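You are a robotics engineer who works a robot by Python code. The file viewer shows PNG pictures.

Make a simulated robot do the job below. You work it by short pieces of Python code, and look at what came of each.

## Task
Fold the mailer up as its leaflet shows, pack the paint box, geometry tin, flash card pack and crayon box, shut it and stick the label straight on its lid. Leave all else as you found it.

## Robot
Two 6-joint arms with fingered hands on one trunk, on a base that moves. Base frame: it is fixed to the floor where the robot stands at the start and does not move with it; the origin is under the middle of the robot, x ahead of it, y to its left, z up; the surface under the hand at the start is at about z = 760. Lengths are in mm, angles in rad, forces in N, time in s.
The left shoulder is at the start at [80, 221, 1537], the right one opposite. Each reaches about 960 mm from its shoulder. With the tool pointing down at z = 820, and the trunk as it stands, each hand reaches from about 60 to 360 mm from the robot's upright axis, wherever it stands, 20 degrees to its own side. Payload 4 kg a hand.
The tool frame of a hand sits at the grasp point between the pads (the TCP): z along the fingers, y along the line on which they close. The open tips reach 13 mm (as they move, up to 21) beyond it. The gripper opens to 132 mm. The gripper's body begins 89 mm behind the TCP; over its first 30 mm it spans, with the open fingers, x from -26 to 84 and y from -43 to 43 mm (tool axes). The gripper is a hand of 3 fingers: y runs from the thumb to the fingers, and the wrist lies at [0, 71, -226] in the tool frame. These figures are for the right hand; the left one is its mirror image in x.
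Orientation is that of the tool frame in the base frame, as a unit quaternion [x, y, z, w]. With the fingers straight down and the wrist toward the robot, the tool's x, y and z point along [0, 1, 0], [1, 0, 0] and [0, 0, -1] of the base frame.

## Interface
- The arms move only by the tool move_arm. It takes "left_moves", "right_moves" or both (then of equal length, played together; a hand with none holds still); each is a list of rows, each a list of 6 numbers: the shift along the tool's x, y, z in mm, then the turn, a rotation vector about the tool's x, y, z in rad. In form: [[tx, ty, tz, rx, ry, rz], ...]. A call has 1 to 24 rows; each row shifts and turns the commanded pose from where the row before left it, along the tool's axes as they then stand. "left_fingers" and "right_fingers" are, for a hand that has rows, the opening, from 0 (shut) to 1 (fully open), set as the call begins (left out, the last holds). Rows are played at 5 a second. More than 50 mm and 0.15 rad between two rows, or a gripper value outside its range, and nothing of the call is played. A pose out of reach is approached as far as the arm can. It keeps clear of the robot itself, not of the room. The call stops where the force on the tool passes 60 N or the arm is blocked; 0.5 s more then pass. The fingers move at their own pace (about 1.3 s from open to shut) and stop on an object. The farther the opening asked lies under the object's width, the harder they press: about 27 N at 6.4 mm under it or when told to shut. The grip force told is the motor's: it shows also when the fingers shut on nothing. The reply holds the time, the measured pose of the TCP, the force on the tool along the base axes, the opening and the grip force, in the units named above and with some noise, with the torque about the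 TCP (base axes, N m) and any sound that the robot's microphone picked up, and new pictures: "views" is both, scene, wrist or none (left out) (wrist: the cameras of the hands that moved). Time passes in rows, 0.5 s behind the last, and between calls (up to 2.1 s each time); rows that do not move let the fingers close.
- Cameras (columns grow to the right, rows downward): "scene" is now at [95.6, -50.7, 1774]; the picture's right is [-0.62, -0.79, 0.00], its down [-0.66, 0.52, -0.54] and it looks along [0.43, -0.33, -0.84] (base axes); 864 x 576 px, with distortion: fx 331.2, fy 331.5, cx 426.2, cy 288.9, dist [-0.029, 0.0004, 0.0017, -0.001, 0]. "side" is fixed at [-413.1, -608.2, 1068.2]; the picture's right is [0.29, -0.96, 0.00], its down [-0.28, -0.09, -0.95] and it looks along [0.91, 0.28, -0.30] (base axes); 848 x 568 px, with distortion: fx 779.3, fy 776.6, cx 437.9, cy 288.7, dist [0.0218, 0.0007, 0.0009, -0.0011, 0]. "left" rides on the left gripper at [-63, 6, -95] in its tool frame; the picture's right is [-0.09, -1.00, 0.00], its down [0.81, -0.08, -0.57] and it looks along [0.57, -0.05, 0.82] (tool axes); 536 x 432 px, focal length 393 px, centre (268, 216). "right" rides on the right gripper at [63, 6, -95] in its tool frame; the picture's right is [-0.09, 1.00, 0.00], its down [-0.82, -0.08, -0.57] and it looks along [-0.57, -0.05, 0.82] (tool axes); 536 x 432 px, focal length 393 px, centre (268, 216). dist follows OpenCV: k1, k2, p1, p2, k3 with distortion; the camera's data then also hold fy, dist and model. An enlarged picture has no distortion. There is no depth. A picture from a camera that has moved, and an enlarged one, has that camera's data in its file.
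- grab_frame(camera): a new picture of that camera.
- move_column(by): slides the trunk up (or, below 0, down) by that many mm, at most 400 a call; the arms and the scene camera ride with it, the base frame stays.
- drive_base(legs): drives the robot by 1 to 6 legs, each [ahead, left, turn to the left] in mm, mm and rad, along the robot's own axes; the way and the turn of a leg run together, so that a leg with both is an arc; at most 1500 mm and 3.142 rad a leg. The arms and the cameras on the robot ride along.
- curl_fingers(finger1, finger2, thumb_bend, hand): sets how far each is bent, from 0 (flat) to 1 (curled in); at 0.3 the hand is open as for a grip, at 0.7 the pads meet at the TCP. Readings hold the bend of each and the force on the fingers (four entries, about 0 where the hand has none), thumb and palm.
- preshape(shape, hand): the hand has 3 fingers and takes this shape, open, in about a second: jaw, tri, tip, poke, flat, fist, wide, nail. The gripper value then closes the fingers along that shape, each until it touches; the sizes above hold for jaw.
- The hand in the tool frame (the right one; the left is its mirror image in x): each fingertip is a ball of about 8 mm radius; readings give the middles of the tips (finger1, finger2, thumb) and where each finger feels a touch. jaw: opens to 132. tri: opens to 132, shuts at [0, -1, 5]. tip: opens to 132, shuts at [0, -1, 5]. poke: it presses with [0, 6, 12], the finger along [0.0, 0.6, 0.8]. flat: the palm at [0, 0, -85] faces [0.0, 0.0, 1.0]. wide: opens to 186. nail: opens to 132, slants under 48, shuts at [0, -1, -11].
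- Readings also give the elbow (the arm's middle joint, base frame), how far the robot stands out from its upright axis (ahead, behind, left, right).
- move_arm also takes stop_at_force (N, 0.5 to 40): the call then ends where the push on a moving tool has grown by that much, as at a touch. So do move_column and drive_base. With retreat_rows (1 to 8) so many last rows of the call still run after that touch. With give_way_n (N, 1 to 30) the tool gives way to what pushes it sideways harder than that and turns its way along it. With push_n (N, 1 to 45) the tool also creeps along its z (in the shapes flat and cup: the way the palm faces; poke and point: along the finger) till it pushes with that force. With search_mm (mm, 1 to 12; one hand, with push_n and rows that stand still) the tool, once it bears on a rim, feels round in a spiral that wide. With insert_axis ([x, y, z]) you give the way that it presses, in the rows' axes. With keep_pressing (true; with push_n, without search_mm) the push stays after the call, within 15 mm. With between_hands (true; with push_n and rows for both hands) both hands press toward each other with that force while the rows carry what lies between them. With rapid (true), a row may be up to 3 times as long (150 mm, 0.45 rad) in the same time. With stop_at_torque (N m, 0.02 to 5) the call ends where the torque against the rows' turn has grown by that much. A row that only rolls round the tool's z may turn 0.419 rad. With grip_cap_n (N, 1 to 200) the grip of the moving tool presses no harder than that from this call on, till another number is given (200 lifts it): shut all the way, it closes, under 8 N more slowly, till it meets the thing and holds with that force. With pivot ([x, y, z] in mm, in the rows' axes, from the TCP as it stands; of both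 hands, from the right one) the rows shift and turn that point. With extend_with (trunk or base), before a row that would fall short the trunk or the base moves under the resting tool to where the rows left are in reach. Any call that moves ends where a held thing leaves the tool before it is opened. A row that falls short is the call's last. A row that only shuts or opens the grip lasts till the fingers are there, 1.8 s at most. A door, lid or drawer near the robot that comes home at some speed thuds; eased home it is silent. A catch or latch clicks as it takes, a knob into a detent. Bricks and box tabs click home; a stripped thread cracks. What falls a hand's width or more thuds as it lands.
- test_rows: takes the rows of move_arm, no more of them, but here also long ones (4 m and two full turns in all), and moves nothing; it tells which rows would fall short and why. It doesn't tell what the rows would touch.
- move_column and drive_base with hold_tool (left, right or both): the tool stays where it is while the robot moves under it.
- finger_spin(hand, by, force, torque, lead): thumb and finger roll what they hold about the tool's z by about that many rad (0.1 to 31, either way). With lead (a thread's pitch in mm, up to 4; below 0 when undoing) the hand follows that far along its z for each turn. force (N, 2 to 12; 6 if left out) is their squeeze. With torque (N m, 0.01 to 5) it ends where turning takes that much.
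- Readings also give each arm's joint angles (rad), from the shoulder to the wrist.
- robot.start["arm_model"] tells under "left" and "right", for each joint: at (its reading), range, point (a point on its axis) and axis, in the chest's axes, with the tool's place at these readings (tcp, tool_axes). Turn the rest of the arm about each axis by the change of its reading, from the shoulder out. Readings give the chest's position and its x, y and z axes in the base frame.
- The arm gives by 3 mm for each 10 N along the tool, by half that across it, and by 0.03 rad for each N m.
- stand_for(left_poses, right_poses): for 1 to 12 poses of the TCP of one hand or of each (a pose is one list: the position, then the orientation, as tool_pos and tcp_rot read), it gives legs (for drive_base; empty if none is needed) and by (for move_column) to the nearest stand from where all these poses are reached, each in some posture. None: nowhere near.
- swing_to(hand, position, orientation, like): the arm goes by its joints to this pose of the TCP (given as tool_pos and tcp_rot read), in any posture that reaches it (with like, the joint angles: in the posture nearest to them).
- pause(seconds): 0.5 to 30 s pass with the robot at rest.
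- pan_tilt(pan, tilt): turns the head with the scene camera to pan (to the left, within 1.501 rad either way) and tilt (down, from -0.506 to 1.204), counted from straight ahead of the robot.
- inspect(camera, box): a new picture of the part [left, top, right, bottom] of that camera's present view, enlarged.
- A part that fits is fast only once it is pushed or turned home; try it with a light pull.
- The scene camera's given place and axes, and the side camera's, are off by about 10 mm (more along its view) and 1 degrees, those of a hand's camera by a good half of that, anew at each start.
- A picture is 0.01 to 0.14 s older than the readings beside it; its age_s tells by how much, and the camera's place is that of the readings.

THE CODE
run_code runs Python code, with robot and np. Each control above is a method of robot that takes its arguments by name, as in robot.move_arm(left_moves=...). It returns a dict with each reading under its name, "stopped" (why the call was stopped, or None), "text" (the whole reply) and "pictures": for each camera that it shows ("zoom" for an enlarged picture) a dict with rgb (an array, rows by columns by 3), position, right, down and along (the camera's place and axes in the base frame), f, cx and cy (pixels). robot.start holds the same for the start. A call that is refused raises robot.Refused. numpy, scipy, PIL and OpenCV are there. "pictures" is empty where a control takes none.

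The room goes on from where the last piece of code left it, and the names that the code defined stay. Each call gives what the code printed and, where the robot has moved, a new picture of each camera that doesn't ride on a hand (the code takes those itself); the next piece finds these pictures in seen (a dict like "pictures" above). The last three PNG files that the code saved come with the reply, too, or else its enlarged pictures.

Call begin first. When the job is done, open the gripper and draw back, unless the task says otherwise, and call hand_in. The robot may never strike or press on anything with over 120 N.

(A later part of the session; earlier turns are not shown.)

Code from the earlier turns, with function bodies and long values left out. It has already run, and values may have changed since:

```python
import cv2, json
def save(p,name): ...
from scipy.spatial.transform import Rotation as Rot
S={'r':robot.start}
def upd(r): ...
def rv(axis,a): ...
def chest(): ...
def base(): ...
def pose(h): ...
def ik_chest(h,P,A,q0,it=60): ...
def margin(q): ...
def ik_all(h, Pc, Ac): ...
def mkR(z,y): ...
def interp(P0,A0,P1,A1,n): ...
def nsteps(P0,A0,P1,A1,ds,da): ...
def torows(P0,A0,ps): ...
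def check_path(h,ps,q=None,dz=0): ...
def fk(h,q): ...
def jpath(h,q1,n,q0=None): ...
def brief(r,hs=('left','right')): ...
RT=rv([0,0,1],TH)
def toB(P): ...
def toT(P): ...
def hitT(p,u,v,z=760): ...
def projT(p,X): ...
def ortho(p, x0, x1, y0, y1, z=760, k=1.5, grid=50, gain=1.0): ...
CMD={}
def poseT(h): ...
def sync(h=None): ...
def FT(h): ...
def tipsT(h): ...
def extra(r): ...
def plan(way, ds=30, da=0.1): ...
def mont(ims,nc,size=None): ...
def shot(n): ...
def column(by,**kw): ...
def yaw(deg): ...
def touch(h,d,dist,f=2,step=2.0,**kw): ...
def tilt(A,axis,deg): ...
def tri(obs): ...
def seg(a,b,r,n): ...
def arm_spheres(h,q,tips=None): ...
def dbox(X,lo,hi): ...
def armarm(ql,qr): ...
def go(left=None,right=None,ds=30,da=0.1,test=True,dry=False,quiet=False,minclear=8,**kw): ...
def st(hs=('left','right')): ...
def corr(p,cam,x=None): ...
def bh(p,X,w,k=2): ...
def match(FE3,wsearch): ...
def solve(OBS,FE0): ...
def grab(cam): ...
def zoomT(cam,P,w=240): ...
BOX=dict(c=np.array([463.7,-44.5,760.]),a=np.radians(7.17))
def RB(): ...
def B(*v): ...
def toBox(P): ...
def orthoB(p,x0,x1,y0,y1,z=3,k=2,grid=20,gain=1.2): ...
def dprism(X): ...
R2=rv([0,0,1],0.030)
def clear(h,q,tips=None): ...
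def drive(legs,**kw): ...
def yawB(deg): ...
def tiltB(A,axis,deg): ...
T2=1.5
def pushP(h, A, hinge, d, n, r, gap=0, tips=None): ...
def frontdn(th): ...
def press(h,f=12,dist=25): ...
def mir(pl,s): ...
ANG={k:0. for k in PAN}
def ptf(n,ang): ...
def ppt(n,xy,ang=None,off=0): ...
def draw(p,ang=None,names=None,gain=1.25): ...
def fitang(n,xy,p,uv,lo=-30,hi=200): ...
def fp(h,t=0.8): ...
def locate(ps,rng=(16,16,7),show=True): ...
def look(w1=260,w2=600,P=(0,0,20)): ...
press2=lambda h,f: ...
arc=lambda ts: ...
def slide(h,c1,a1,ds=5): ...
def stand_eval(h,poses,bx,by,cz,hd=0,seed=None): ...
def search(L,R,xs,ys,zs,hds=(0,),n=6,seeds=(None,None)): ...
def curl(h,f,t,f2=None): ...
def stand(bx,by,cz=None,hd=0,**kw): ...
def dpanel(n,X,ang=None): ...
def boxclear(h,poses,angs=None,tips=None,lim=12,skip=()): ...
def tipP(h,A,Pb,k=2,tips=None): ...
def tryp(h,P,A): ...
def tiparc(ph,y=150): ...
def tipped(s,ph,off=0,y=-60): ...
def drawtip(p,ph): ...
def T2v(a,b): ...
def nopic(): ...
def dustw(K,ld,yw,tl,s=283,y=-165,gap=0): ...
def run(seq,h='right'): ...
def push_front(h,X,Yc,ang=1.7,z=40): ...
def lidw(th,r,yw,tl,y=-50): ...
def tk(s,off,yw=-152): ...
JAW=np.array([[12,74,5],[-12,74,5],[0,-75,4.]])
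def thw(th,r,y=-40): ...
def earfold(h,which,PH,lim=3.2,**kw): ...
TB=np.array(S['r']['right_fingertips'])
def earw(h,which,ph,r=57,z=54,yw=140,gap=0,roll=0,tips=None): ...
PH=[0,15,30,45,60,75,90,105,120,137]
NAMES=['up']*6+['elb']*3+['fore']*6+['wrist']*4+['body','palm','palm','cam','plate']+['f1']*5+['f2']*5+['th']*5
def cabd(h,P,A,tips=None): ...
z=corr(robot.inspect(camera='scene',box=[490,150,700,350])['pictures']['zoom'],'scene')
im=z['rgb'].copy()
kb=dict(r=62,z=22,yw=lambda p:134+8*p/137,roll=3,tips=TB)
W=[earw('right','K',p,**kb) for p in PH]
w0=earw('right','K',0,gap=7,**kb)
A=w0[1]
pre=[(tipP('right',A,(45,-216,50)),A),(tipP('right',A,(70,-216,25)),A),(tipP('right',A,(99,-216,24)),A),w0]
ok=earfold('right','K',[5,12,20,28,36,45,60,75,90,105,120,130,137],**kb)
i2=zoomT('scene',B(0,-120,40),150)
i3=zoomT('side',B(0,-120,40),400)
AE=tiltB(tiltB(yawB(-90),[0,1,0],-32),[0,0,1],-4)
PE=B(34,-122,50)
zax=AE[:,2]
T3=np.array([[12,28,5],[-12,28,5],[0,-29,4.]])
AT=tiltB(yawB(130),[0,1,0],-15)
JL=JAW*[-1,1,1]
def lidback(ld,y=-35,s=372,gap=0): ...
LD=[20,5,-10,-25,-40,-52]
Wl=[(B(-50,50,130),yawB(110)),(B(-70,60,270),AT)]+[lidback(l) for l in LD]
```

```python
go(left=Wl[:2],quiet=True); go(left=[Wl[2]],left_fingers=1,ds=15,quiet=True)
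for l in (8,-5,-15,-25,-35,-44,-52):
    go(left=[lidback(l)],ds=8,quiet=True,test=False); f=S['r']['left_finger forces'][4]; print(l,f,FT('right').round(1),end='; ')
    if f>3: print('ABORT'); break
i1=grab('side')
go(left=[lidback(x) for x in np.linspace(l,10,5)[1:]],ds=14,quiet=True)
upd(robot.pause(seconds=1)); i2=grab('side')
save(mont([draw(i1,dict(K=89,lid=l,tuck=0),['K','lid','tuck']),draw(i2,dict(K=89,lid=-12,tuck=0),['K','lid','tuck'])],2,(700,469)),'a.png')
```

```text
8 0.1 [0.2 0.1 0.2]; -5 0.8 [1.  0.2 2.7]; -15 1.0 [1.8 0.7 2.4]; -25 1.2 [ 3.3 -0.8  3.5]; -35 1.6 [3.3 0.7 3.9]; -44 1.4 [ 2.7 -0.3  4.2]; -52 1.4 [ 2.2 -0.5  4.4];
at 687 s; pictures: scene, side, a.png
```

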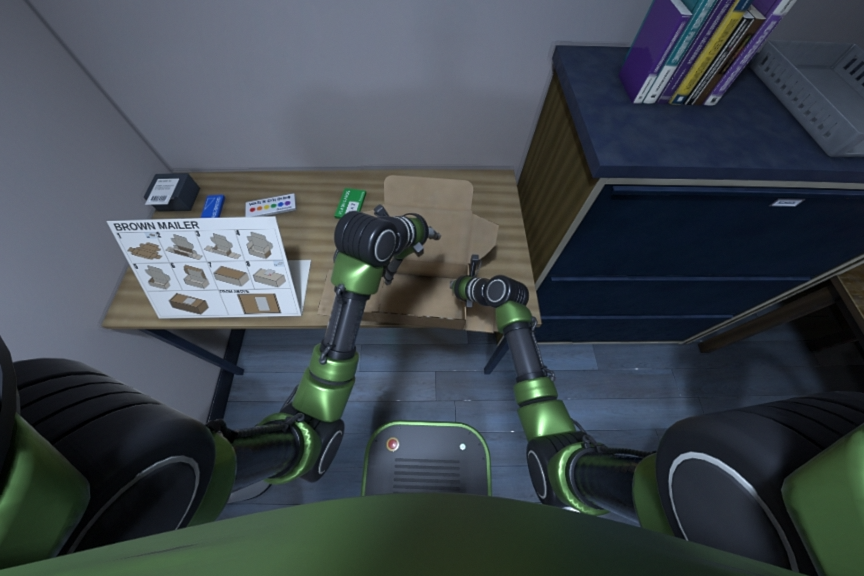

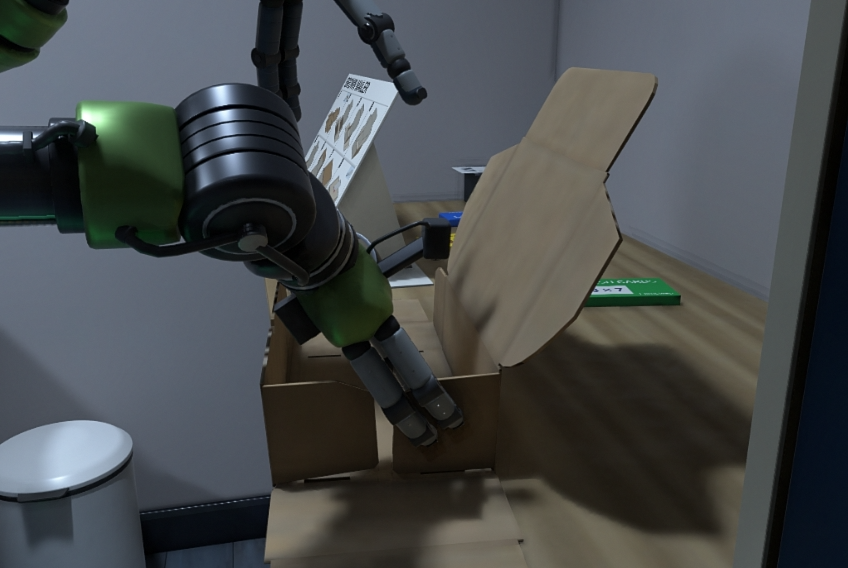

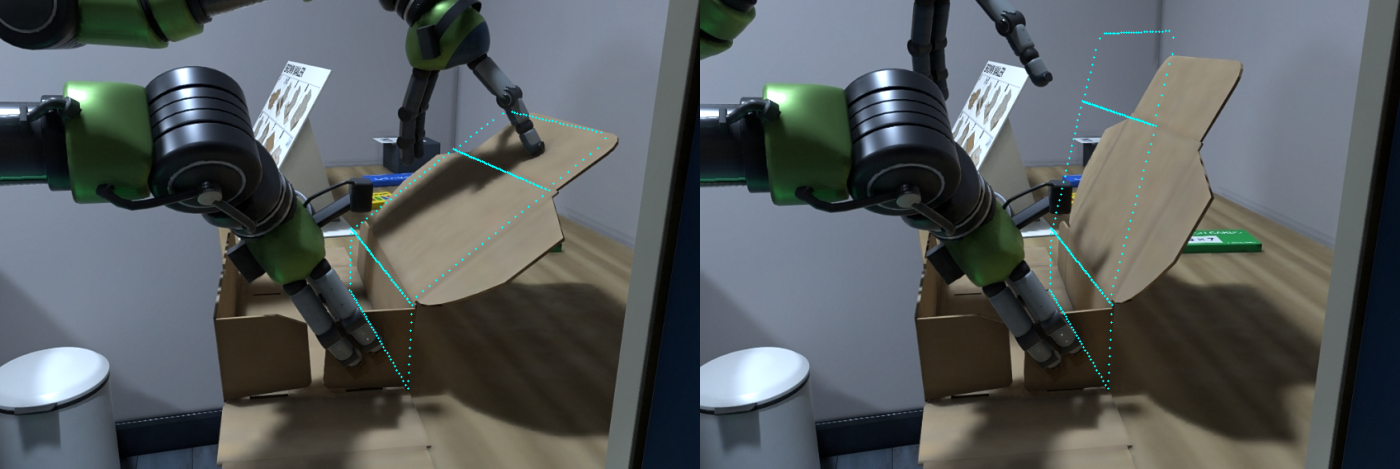

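```python
ANG.update(lid=-24,tuck=0,K=87)
go(right=[None],right_fingers=0.3,quiet=True); upd(robot.pause(seconds=0.6)); sync('right')
go(right=[PE-zax*100],ds=15,quiet=True)
go(left=[(B(-40,170,230),yawB(130)),(B(-150,230,150),yawB(125))],right=[None,(B(-20,-150,170),yawB(-100))],quiet=True)
BOX['a']-=np.radians(3.5); BOX['c']=B(9,0,0)
a,b=look(w2=700); locate([a,b],(12,12,5))
go(right=[(B(-8,-22,130),yawB(-92)),B(-8,-22,32)],right_fingers=0.72,ds=20,quiet=True)
press('right',26)
a,b=look(w2=700); locate([a,b],(6,6,3))
save(mont([draw(a),draw(b)],2,(750,500)),'a.png')
```

```text
box moved [ 2.5  6.5 -1.4] score 0.397 now [409.9 -15.4] -3.7
  !! time_s: 700.5 []
t=708 | r P=[399.0, -36.3, 777.3] d=[-1.4, -1.4, 13.1] F=[-5.6, -2.3, 25.8] op=96.0 ff=[7.9, 8.9, 9.9] m=0.81
box moved [-0.   0.  -0.2] score 0.371 now [409.9 -15.4] -4.0
at 708 s; pictures: scene, side, a.png
```

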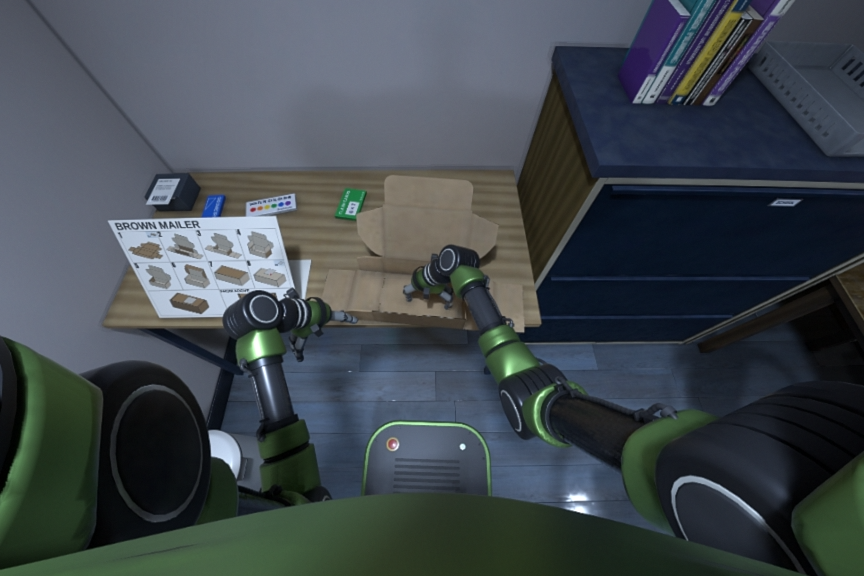

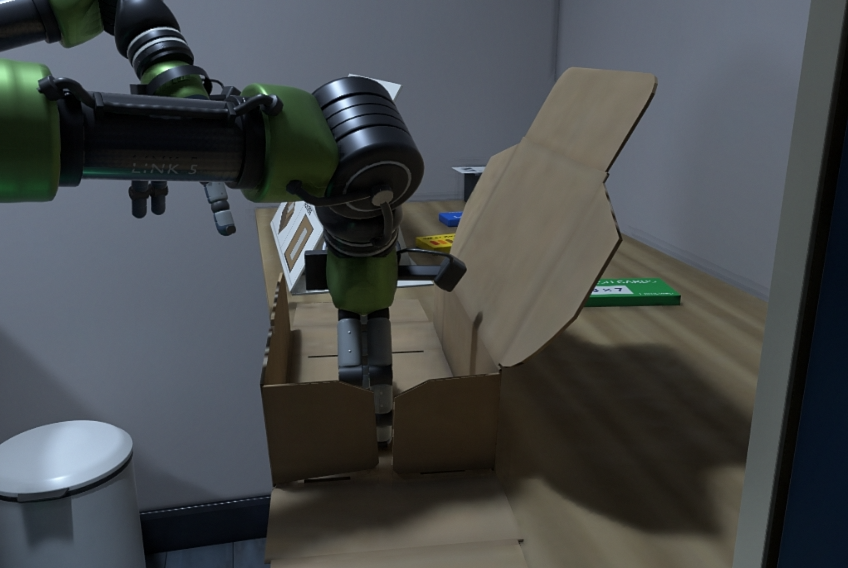

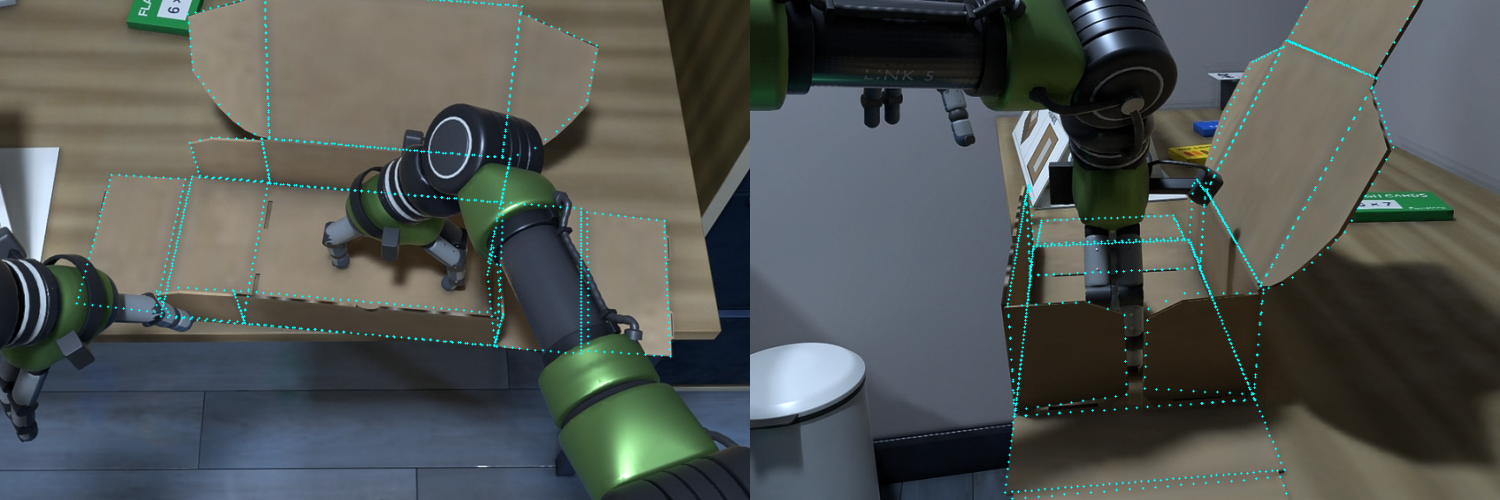

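```python
ANG['F']=88
kw=dict(r=63,z=17,yw=125)
w0=earw('left','F',0,gap=16,**kw)
PH=[0,15,30,45,60,75,90,105,120,134]
boxclear('left',[earw('left','F',p,**kw) for p in PH],[dict(eFL=p) for p in PH],lim=6)
go(left=[(w0[0]+[0,0,100],w0[1]),w0],ds=15,quiet=True)
ok=earfold('left','F',[5,12,20,28,36,45,60,75,90,105,120,128,134],**kw)
if ok:
    go(left=[earw('left','F',p,**kw) for p in (120,100,78)],ds=10,quiet=True); print(fp('left',0.5))
    go(left=[CMD['left'][0]+RB()@[0,40,100]],ds=15,quiet=True)
    ANG['eFL']=94
    curl('left',0.1,0.45); TBL=np.array(S['r']['left_fingertips'])
    kb=dict(r=62,z=20,yw=lambda p:137+5*p/137,roll=0,tips=TBL)
    W=[earw('left','K',p,**kb) for p in PH]; w0=earw('left','K',0,gap=8,**kb); A=w0[1]
    pre=[(tipP('left',A,(50,190,100)),A),(tipP('left',A,(102,190,100)),A),w0]
    boxclear('left',pre+W,[dict(eKL=0)]*3+[dict(eKL=p) for p in PH],lim=8)
    go(left=pre+W,dry=True,ds=45)
i2=zoomT('scene',B(0,120,40),150)
save(draw(i2,None,['eFL','eKL','base']),'a.png')
```

```text
left near box: {'th:eFL': (-2, 0), 'th:SL': (3, 6), 'th:base': (3, 9)}
(5, 7.3) ABORT
at 712 s; pictures: scene, side, a.png
```

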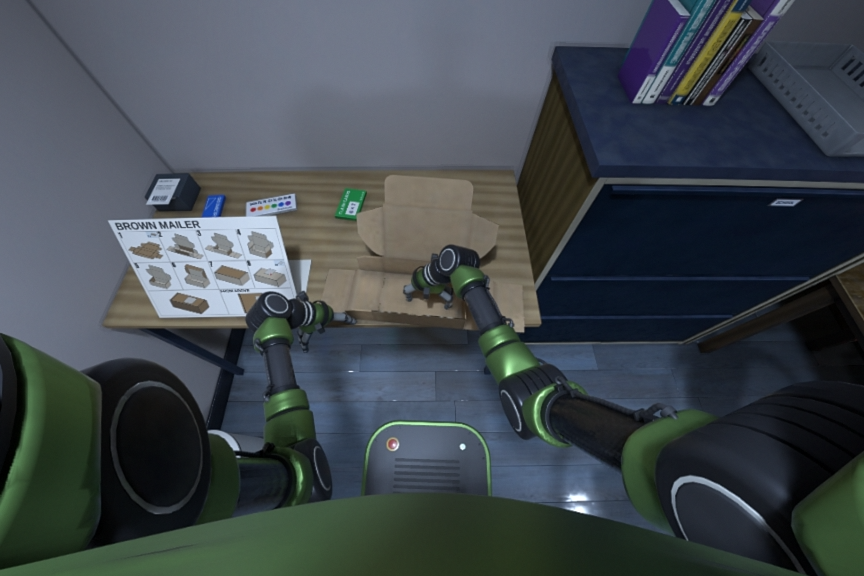

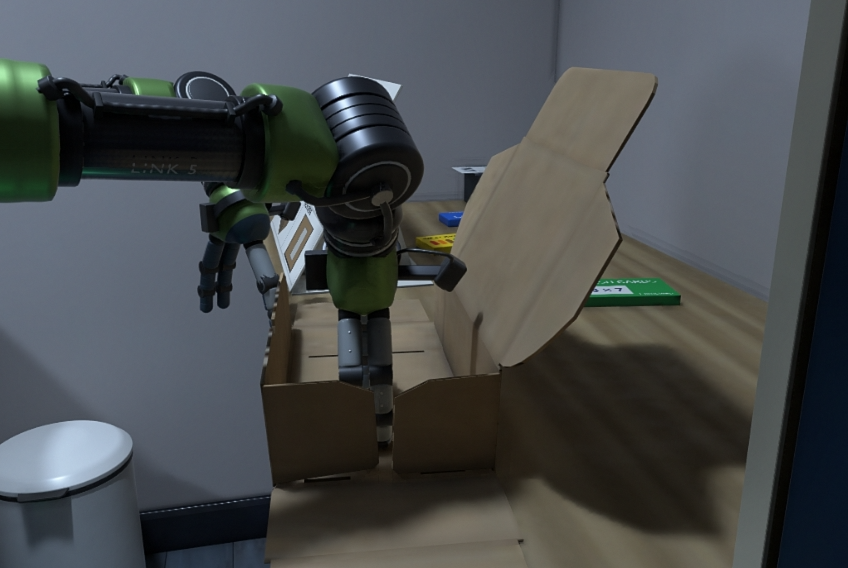

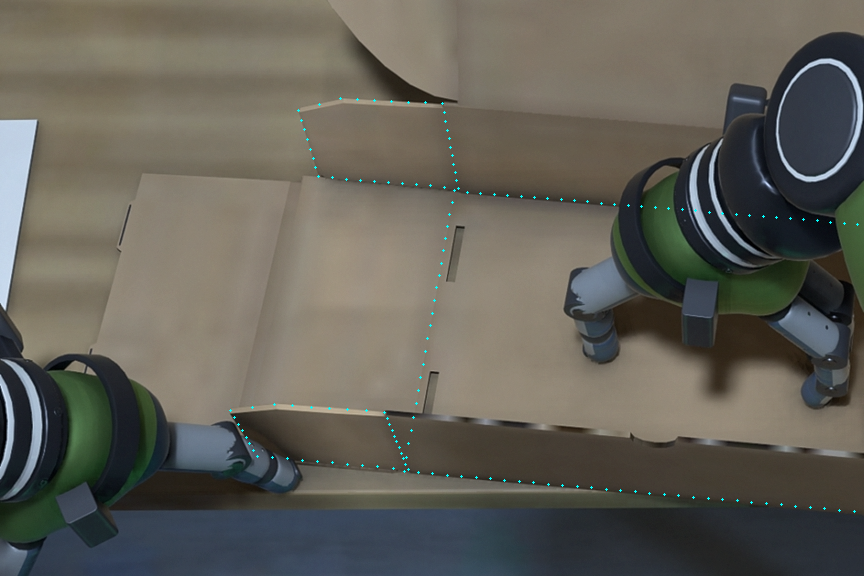

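```python
st(); print(toBox(tipsT('left')).round(1))
i0=grab('left')
go(left=[w0],ds=6,quiet=True)
i1=zoomT('left',B(-82,170,5),220); i2=zoomT('scene',B(-82,170,5),70)
save(mont([np.clip(i0['rgb']*1.6,0,255).astype(np.uint8),np.clip(i1['rgb']*1.6,0,255).astype(np.uint8),i2],3,(536,400)),'a.png')
```

```text
t=712 | l P=[293.0, 243.2, 769.8] d=[-4.7, -0.9, -11.2] F=[-4.4, -0.4, 4.2] op=131.6 ff=[0.0, 0.1, 7.3] m=0.55 | r P=[401.1, -34.4, 776.8] d=[0.7, 0.6, 12.6] F=[-2.6, -1.5, 25.2] op=96.4 ff=[6.2, 9.4, 9.8] m=0.81
[[-166.9  317.     3. ]
 [-187.   303.4    2.1]
 [ -92.   188.7    7. ]]
at 714 s; pictures: scene, side, a.png
```

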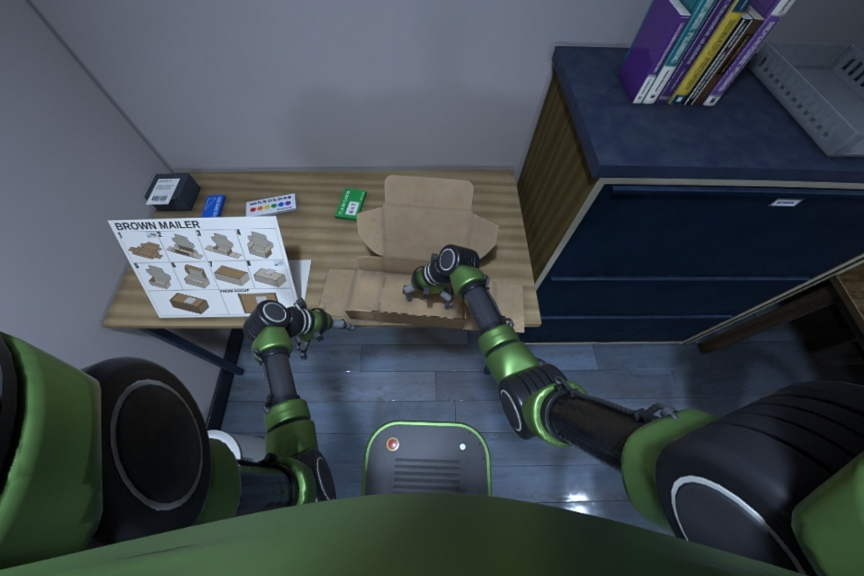

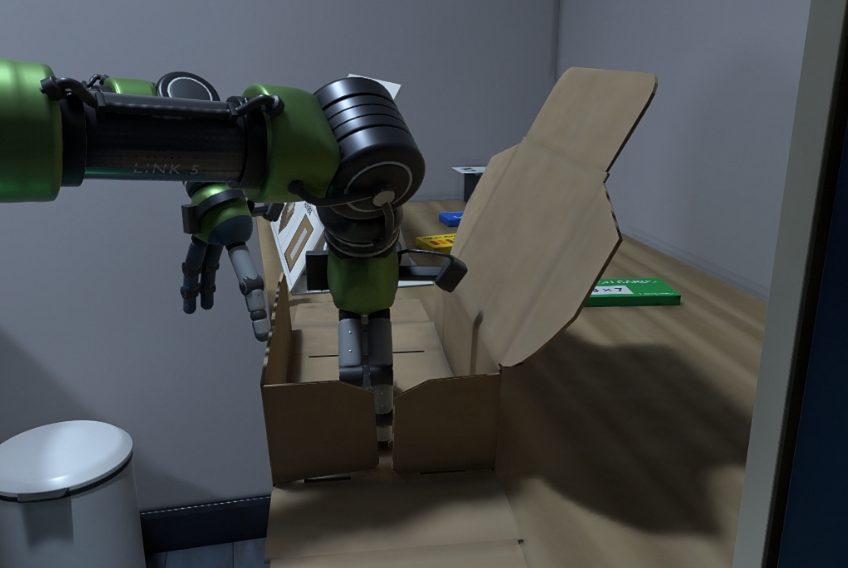

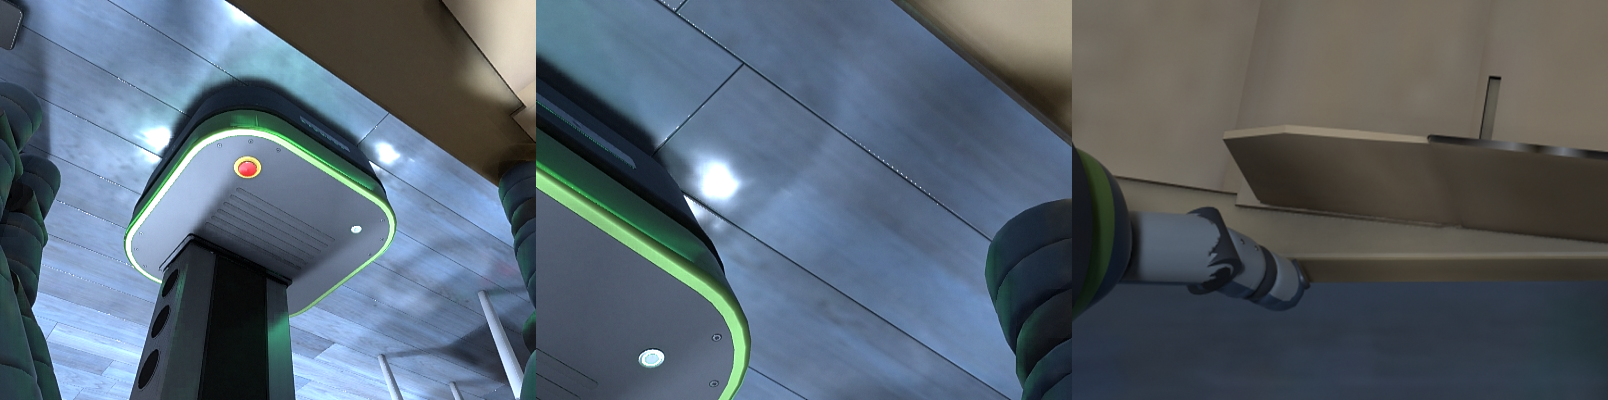

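```python
_go=go
def resync(hs=('left','right'),tol=3.2):
    for h in hs:
        P,A=poseT(h); ff=S['r'][h+'_finger forces']
        if np.linalg.norm(FT(h))<2 and max(ff)<1.0:
            e=np.linalg.norm(P-CMD[h][0]); ea=np.linalg.norm(Rot.from_matrix(A.T@CMD[h][1]).as_rotvec())
            if e>tol or ea>0.025:
                upd(robot.pause(seconds=0.5)); P,A=poseT(h)
                e=np.linalg.norm(P-CMD[h][0]); ea=np.linalg.norm(Rot.from_matrix(A.T@CMD[h][1]).as_rotvec())
                if e>tol-1 or ea>0.02: print('[resync %s %.1f mm %.3f]'%(h,e,ea)); sync(h)
def go(left=None,right=None,**kw):
    resync([h for h,w in (('left',left),('right',right)) if w is not None])
    return _go(left=left,right=right,**kw)
go(left=[w0],ds=6)
a,b=look(w2=700); locate([a,b],(6,6,3))
ok=earfold('left','F',[5,12,20,28,36,45,60,75,90,105,120,128,134],**kw)
if ok:
    go(left=[earw('left','F',p,**kw) for p in (120,100,78)],ds=10,quiet=True); print(fp('left',0.5))
    go(left=[CMD['left'][0]+RB()@[0,40,100]],ds=15,quiet=True)
    ANG['eFL']=94
    curl('left',0.1,0.45); TBL=np.array(S['r']['left_fingertips'])
    kb=dict(r=62,z=20,yw=lambda p:137+5*p/137,roll=0,tips=TBL)
    W=[earw('left','K',p,**kb) for p in PH]; w0=earw('left','K',0,gap=8,**kb); A=w0[1]
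    pre=[(tipP('left',A,(50,190,100)),A),(tipP('left',A,(102,190,100)),A),w0]
    boxclear('left',pre+W,[dict(eKL=0)]*3+[dict(eKL=p) for p in PH],lim=8)
    go(left=pre+W,dry=True,ds=45)
i2=zoomT('scene',B(0,120,40),150)
save(cv2.resize(draw(i2,None,['eFL','eKL','base']),(600,400)),'a.png')
```

```text
[resync left 11.5 mm 0.019]
t=715 | l P=[274.2, 245.7, 779.8] d=[-1.9, 0.8, -1.2] F=[-0.3, 0.4, -0.7] op=131.7 ff=[0.1, 0.1, 0.1] m=0.53
box moved [ 0.4  0.2 -0.1] score 0.370 now [410.3 -15.2] -4.0
(5, 0.4) (12, 0.7) (20, 1.1) (28, 1.2) (36, 1.1) (45, 0.9) (60, 1.1) (75, 1.0) (90, 0.8) (105, 0.8) (120, 0.9) (128, 1.1) (134, 1.1) 
F=[0.2, -0.9, -0.3] ff=[0.0, 0.0, 0.0]
left tips [[-12.1, 93.8, -5.4], [11.9, 93.6, -6.1], [-0.4, -51.7, 4.0]]
left near box: {'th:eKL': (-11, 4), 'th:SL': (7, 9), 'th:base': (7, 12)}
left min margin 0.46 at row 1/17 [ 0.28  0.06  0.    1.75  0.65 -1.54  1.98] end [-0.05  0.05  0.    1.49  0.49 -1.02  2.32]
left clearance {'leaf': 26, 'cab': 424, 'wall': 389, 'table': 106}
arm-arm 45
every row is in reach
at 737 s; pictures: scene, side, a.png
```

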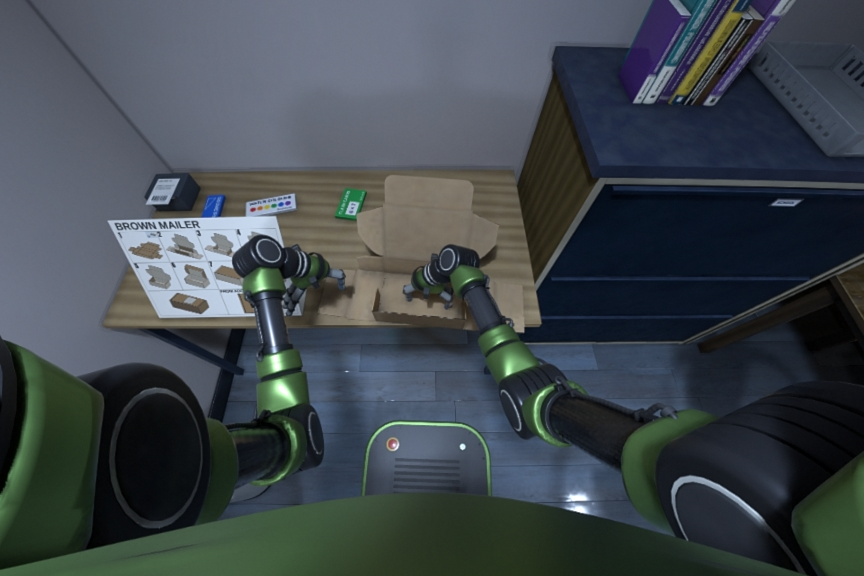

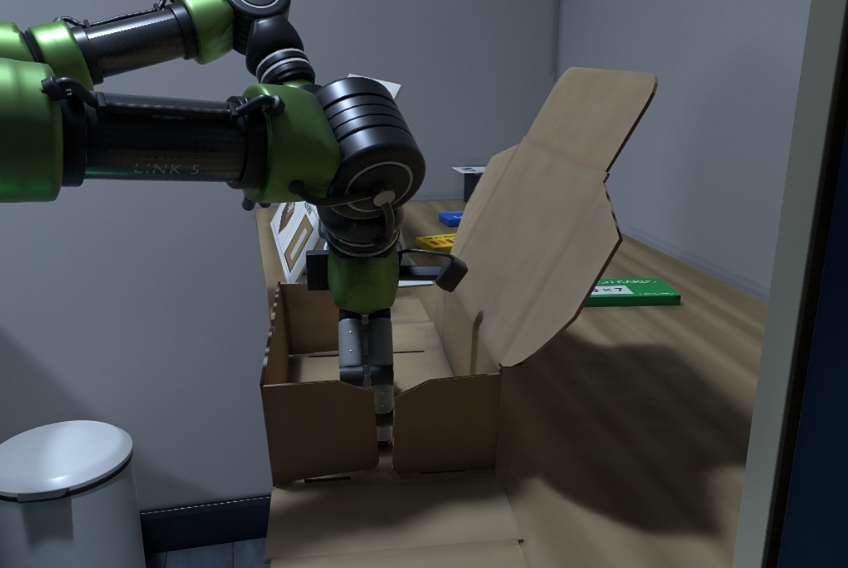

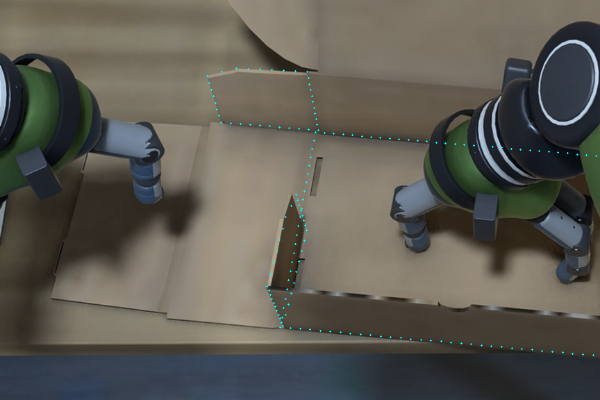

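```python
w0=earw('left','K',0,gap=12,**kb)
go(left=pre[:2],ds=20,quiet=True); go(left=[(tipP('left',A,(106,190,100)),A),w0],ds=10,quiet=True); print(fp('left',0.5))
ok=earfold('left','K',[5,12,20,28,36,45,60,75,90,105,120,128,133],**kb)
if ok:
    go(left=[earw('left','K',p,**kb) for p in (120,100,78)],ds=10,quiet=True); print(fp('left',0.5))
    go(left=[CMD['left'][0]+RB()@[-20,40,10],CMD['left'][0]+RB()@[-80,60,100]],ds=15,quiet=True)
    ANG['eKL']=93
a=zoomT('scene',B(0,0,40),230)
save(draw(a,None,['eFL','eKL','eFR','eKR','F','K']),'a.png')
```

```text
F=[0.6, -0.8, -0.2] ff=[0.1, 0.0, 0.0]
(5, 0.6) (12, 0.8) (20, 1.1) (28, 1.2) (36, 1.2) (45, 1.2) (60, 1.2) (75, 1.4) (90, 0.9) [resync left 3.8 mm 0.008]
(105, 1.0) (120, 1.3) (128, 1.0) (133, 1.2) 
F=[1.2, -0.0, 0.3] ff=[0.0, 0.0, 0.1]
at 763 s; pictures: scene, side, a.png
```

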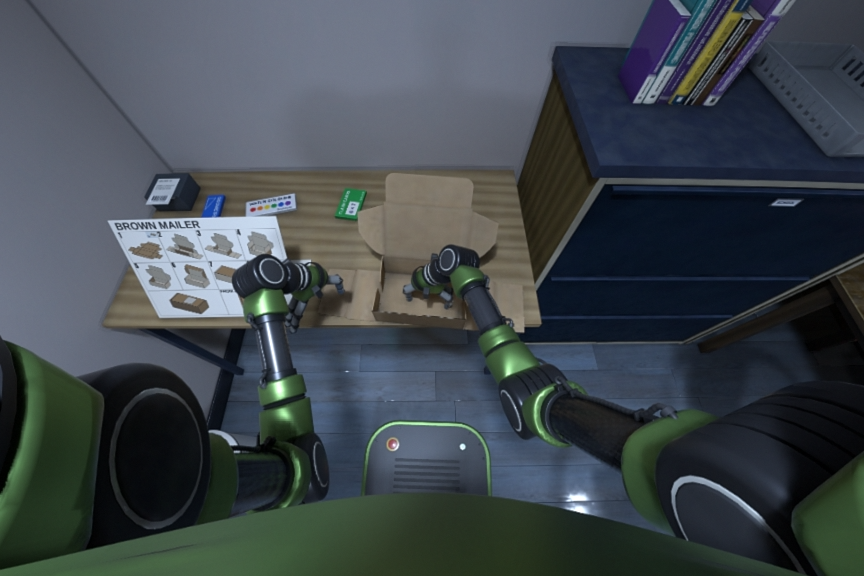

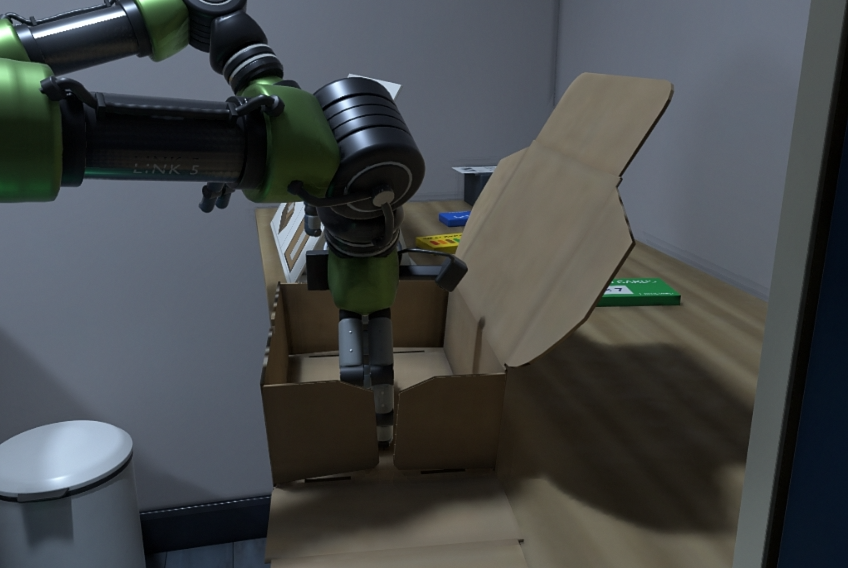

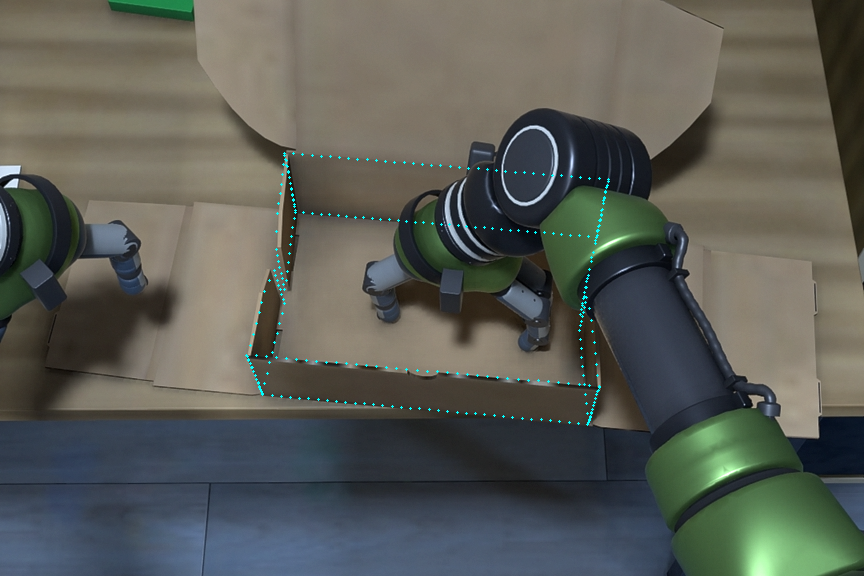

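```python
ANG.update(K=85,lid=-25,eFR=96,eKR=96,eFL=91,eKL=92)
def pull_front(h,X,ang=1.7,Y=None,op=0.9):
    s=1 if h=='left' else -1
    A=yawB(s*90-s*5.0)
    go(**{h:[(B(-30,0,24),A)],h+'_fingers':op},ds=8,quiet=True); upd(robot.pause(seconds=0.4))
    P=B(-64,0,24); go(**{h:[P]},ds=6,quiet=True)
    c1=np.array([X,BOX['c'][1] if Y is None else Y,760.]); R=rv([0,0,1],np.radians(ang)-BOX['a'])
    go(**{h:[(c1+R@(P-BOX['c']),R@A)]},ds=4,da=0.02,quiet=True)
    BOX['c']=c1; BOX['a']=np.radians(ang)
def unpress(h,dz=22):
    go(**{h:[CMD[h][0]+[0,0,dz]]},ds=6,quiet=True); upd(robot.pause(seconds=0.5)); sync(h)
upd(robot.preshape(shape='jaw',hand='left'))
go(left=[(B(-140,240,150),yawB(115))],left_fingers=0.03,quiet=True)
unpress('right'); pull_front('right',376)
go(right=[(B(-8,-22,30),yawB(-92))],right_fingers=0.72,ds=10,quiet=True)
a,b=look(w2=700); locate([a,b],(12,12,5))
go(right=[(B(-8,-22,28),yawB(-92))],ds=10,quiet=True); press('right',24)
print('table edge at',toBox([[328/np.cos(.03)-0.03*y,y,760] for y in (175,-205)]).round())
TC={'left':np.array([[-12,10,5],[12,10,5],[0,-10,4.]]),'right':np.array([[12,10,5],[-12,10,5],[0,-10,4.]])}
def sidew(h,th,gap=0,r=62,x=-68,tl=62,yw=30):
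    s=1 if h=='left' else -1; t=np.radians(th)
    A=tiltB(tiltB(yawB(s*90),[0,1,0],-tl),[0,0,1],-s*yw)
    return (pushP(h,A,[x,s*128.5,T2],[0,s*np.cos(t),np.sin(t)],[0,s*np.sin(t),-np.cos(t)],r,gap,tips=TC[h]),A)
TS=[0,15,30,45,60,75,90]
W=[sidew('left',t) for t in TS]; w0=sidew('left',0,gap=14)
boxclear('left',W,[dict(SL=t) for t in TS],tips=TC['left'],lim=6)
print(toBox(w0[0]+TC['left']@w0[1].T).round())
go(left=[(w0[0]+RB()@[-45,20,90],w0[1]),w0[0]+RB()@[-40,15,0],w0]+W,dry=True,ds=45); nopic()
```

```text
Traceback (most recent call last):
  File "code78", line 15, in <module>
    unpress('right'); pull_front('right',376)
                      ~~~~~~~~~~^^^^^^^^^^^^^
  File "code78", line 6, in pull_front
    go(**{h:[(B(-30,0,24),A)],h+'_fingers':op},ds=8,quiet=True); upd(robot.pause(seconds=0.4))
                                                                     ~~~~~~~~~~~^^^^^^^^^^^^^
Refused: 0.4 is not a number from 0.5 to 30
at 770 s; pictures: scene, side
```

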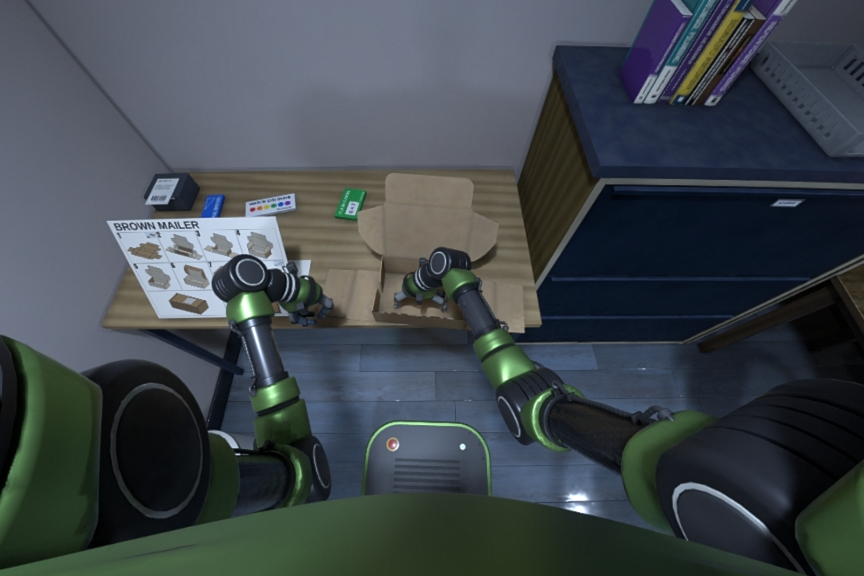

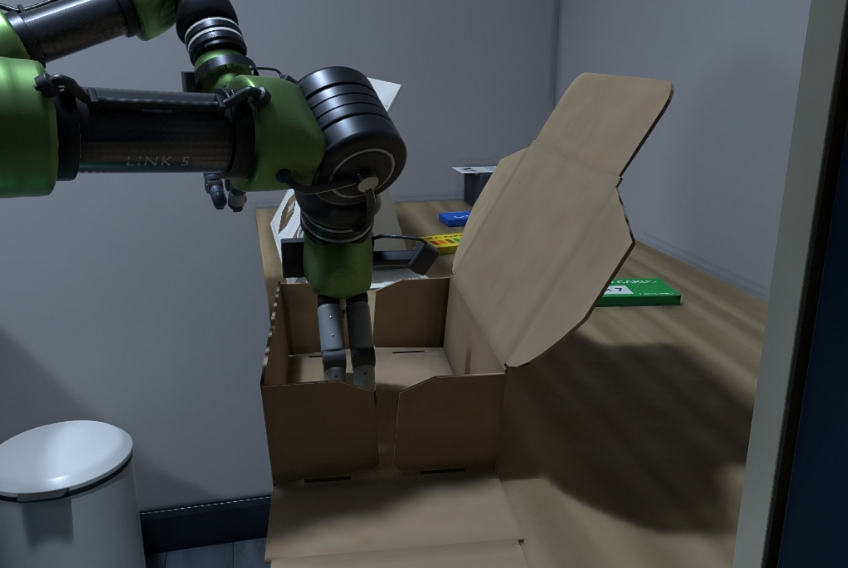

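```python
def pull_front(h,X,ang=1.7,Y=None,op=0.9):
    s=1 if h=='left' else -1
    A=yawB(s*90-s*5.0)
    go(**{h:[(B(-30,0,24),A)],h+'_fingers':op},ds=8,quiet=True); upd(robot.pause(seconds=0.5))
    P=B(-64,0,24); go(**{h:[P]},ds=6,quiet=True)
    c1=np.array([X,BOX['c'][1] if Y is None else Y,760.]); R=rv([0,0,1],np.radians(ang)-BOX['a'])
    go(**{h:[(c1+R@(P-BOX['c']),R@A)]},ds=4,da=0.02,quiet=True)
    BOX['c']=c1; BOX['a']=np.radians(ang)
pull_front('right',376)
go(right=[(B(-8,-22,30),yawB(-92))],right_fingers=0.72,ds=10,quiet=True)
a,b=look(w2=700); locate([a,b],(12,12,5))
go(right=[(B(-8,-22,28),yawB(-92))],ds=10,quiet=True); press('right',24)
print('table edge at',toBox([[328/np.cos(.03)-0.03*y,y,760] for y in (175,-205)]).round())
TC={'left':np.array([[-12,10,5],[12,10,5],[0,-10,4.]]),'right':np.array([[12,10,5],[-12,10,5],[0,-10,4.]])}
def sidew(h,th,gap=0,r=62,x=-68,tl=62,yw=30):
    s=1 if h=='left' else -1; t=np.radians(th)
    A=tiltB(tiltB(yawB(s*90),[0,1,0],-tl),[0,0,1],-s*yw)
    return (pushP(h,A,[x,s*128.5,T2],[0,s*np.cos(t),np.sin(t)],[0,s*np.sin(t),-np.cos(t)],r,gap,tips=TC[h]),A)
TS=[0,15,30,45,60,75,90]
W=[sidew('left',t) for t in TS]; w0=sidew('left',0,gap=14)
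boxclear('left',W,[dict(SL=t) for t in TS],tips=TC['left'],lim=6)
print(toBox(w0[0]+TC['left']@w0[1].T).round())
go(left=[(w0[0]+RB()@[-45,20,90],w0[1]),w0[0]+RB()@[-40,15,0],w0]+W,dry=True,ds=45); nopic()
```

```text
box moved [3.1 0.3 0. ] score 0.307 now [379.1 -14.8] 1.7
  !! time_s: 779.4 []
t=786 | r P=[373.3, -35.8, 776.3] d=[-0.0, 0.6, 10.7] F=[-4.8, -0.4, 22.1] op=97.1 ff=[2.6, 12.3, 8.0] m=0.74
table edge at [[ -50.  191.    0.]
 [ -51. -189.    0.]]
left near box: {'f1:SL': (-10, 0), 'f1:TL': (-6, 1), 'f1:IL': (-3, 2), 'th:SL': (-2, 6), 'th:eFL': (1, 6)}
[[-67. 191. -22.]
 [-77. 197. -43.]
 [-83. 177. -32.]]
left min margin 0.08 at row 14/25 [ 0.87 -0.35  0.    1.62  1.02 -1.93 -0.18] end [ 0.5  -0.33  0.    1.61  1.16 -1.63  0.  ]
left clearance {'leaf': 120, 'cab': 501, 'wall': 520, 'table': 80}
arm-arm 107
at 786 s; pictures: scene, side, n.png
```

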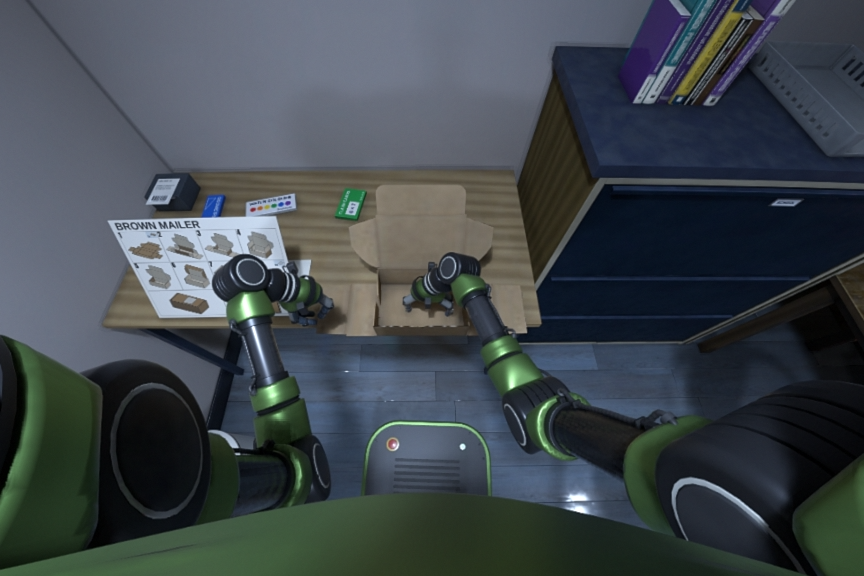

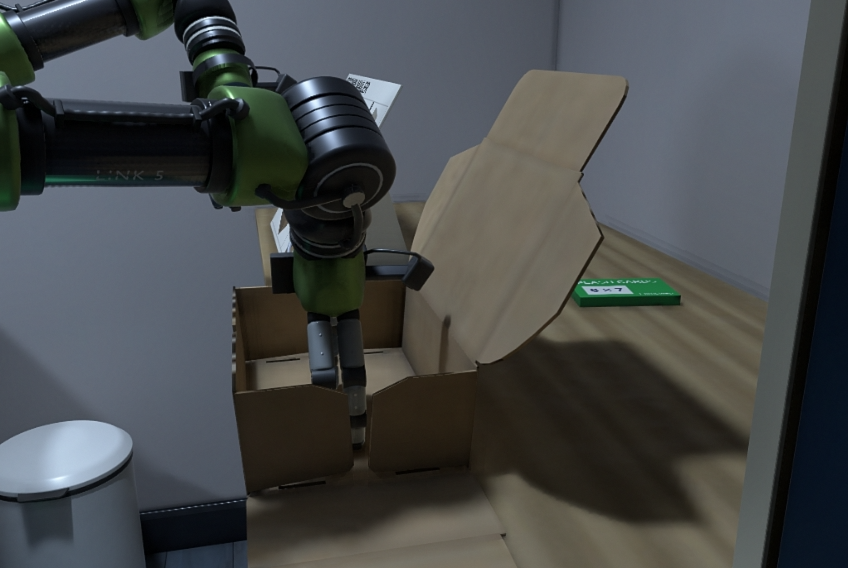

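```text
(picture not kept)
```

```python
def sw(h,t,gap=0): return sidew(h,t,gap,yw=8+20*t/90)
def sidelift(h):
    w0=sw(h,0,16); s=1 if h=='left' else -1
    go(**{h:[(w0[0]+RB()@[-50,0,110],w0[1]),w0[0]+RB()@[-40,0,0]]},ds=20,quiet=True)
    go(**{h:[w0]},ds=8,quiet=True)
    for t in (0,10,20,32,45,58,70,80,87):
        go(**{h:[sw(h,t)]},ds=5,quiet=True); f=S['r'][h+'_finger forces']; print(t,[f[0],f[1],f[4]],end='; ')
        if f[0]+f[1]+f[4]>7: print('ABORT'); return False
    print(fp(h,1)); return True
w0=sw('left',0,16)
print(robot.test_rows(left_moves=torows(*CMD['left'],[(w0[0]+RB()@[-50,0,110],w0[1]),(w0[0]+RB()@[-40,0,0],w0[1]),w0]+[sw('left',t) for t in TS]))['text'].split('\n')[0])
ok=sidelift('left')
a=zoomT('scene',B(0,100,60),200)
save(draw(a,dict(SL=88),['SL','TL','IL','F']),'a.png')
```

```text
left hand would fall short: row 1, 2, 3, 4, 5, 6, 7, 8, 9, 10 (row 1: the arm would meet the robot's body; short by 70.0 mm and 0.75 rad; another posture of the arm reaches the last pose; with extend_with the robot looks for a place from which the rows are in reach)
left hand would fall short: row 5, 6, 7, 8, 9, 10, 11, 12, 13, 14, 15, 16, 17, 18 (row 5: the arm would meet the robot's body; short by 6.0 mm and 0.07 rad; the last pose is in reach with the trunk moved by 50.0 mm; with extend_with the robot looks for a place from which the rows are in reach)
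left fingertips at the last pose, as now bent (base frame): [[282.0, -149.0, 737.0], [278.0, -138.0, 715.0], [260.0, -151.0, 726.0]]
Traceback (most recent call last):
  File "code80", line 13, in <module>
    ok=sidelift('left')
  File "code80", line 5, in sidelift
    go(**{h:[(w0[0]+RB()@[-50,0,110],w0[1]),w0[0]+RB()@[-40,0,0]]},ds=20,quiet=True)
    ~~^^^^^^^^^^^^^^^^^^^^^^^^^^^^^^^^^^^^^^^^^^^^^^^^^^^^^^^^^^^^^^^^^^^^^^^^^^^^^^
  File "code76", line 14, in go
    return _go(left=left,right=right,**kw)
  File "code21", line 49, in go
    if 'every row is in reach' not in t: print(t); raise RuntimeError('falls short')
                                                   ^^^^^^^^^^^^^^^^^^^^^^^^^^^^^^^^^
RuntimeError: falls short
at 786 s; pictures: scene, side
```

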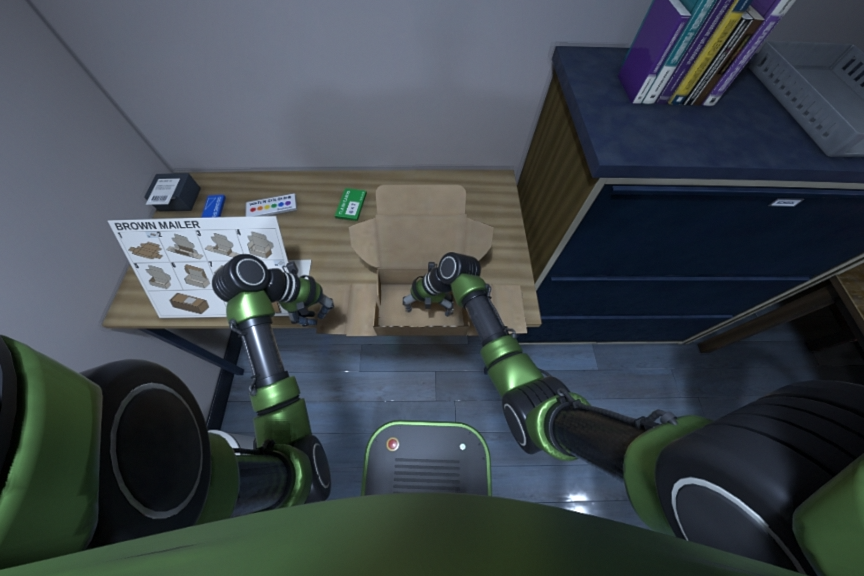

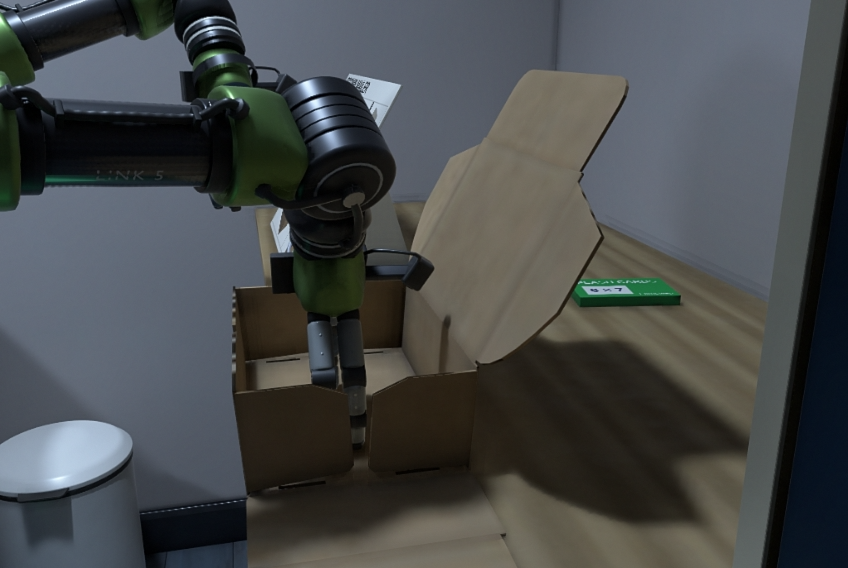

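```python
def sidepath(h):
    w0=sw(h,0,16); return [(w0[0]+RB()@[-45,0,90],w0[1]),(w0[0]+RB()@[-36,0,0],w0[1]),w0]+[sw(h,t) for t in TS]
sd_=[0.2,-0.3,0,1.8,1.0,-1.2,0.5]
o=search(sidepath('left'),[CMD['right']],(-260,-220,-180),(-15,40,100,160),(1300,1360,1430),n=5,seeds=(sd_,None))
print(stand_eval('left',sidepath('left'),*o[0][1:5],sd_)[2])
```

```text
[0.51, -260.0, 40.0, 1360.0, 0.0, 0.64, 0.58, 111.0, 270.0]
[0.49, -220.0, 40.0, 1430.0, 0.0, 0.62, 0.71, 109.0, 247.0]
[0.48, -260.0, 40.0, 1430.0, 0.0, 0.62, 0.48, 114.0, 304.0]
[0.46, -220.0, 40.0, 1360.0, 0.0, 0.63, 0.53, 106.0, 230.0]
[0.44, -260.0, 40.0, 1300.0, 0.0, 0.55, 0.44, 110.0, 265.0]
[array([-0.03, -0.35,  0.  ,  1.82,  1.17, -0.86,  0.52]), array([-0.02, -0.25,  0.  ,  1.47,  1.39, -0.79,  0.19]), array([-0.02, -0.16,  0.  ,  1.39,  1.38, -0.8 ,  0.21]), array([-0.02, -0.18,  0.  ,  1.46,  1.33, -0.81,  0.27]), array([ 0.03, -0.18,  0.  ,  1.51,  1.28, -0.92,  0.31]), array([ 0.07, -0.17,  0.  ,  1.56,  1.24, -1.03,  0.34]), array([ 0.1 , -0.15,  0.  ,  1.6 ,  1.22, -1.13,  0.37]), array([ 0.1 , -0.13,  0.  ,  1.62,  1.21, -1.2 ,  0.39]), array([ 0.08, -0.11,  0.  ,  1.63,  1.2 , -1.24,  0.4 ]), array([ 0.06, -0.09,  0.  ,  1.62,  1.2 , -1.28,  0.4 ])]
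at 786 s; pictures: none, as the robot has not moved
```

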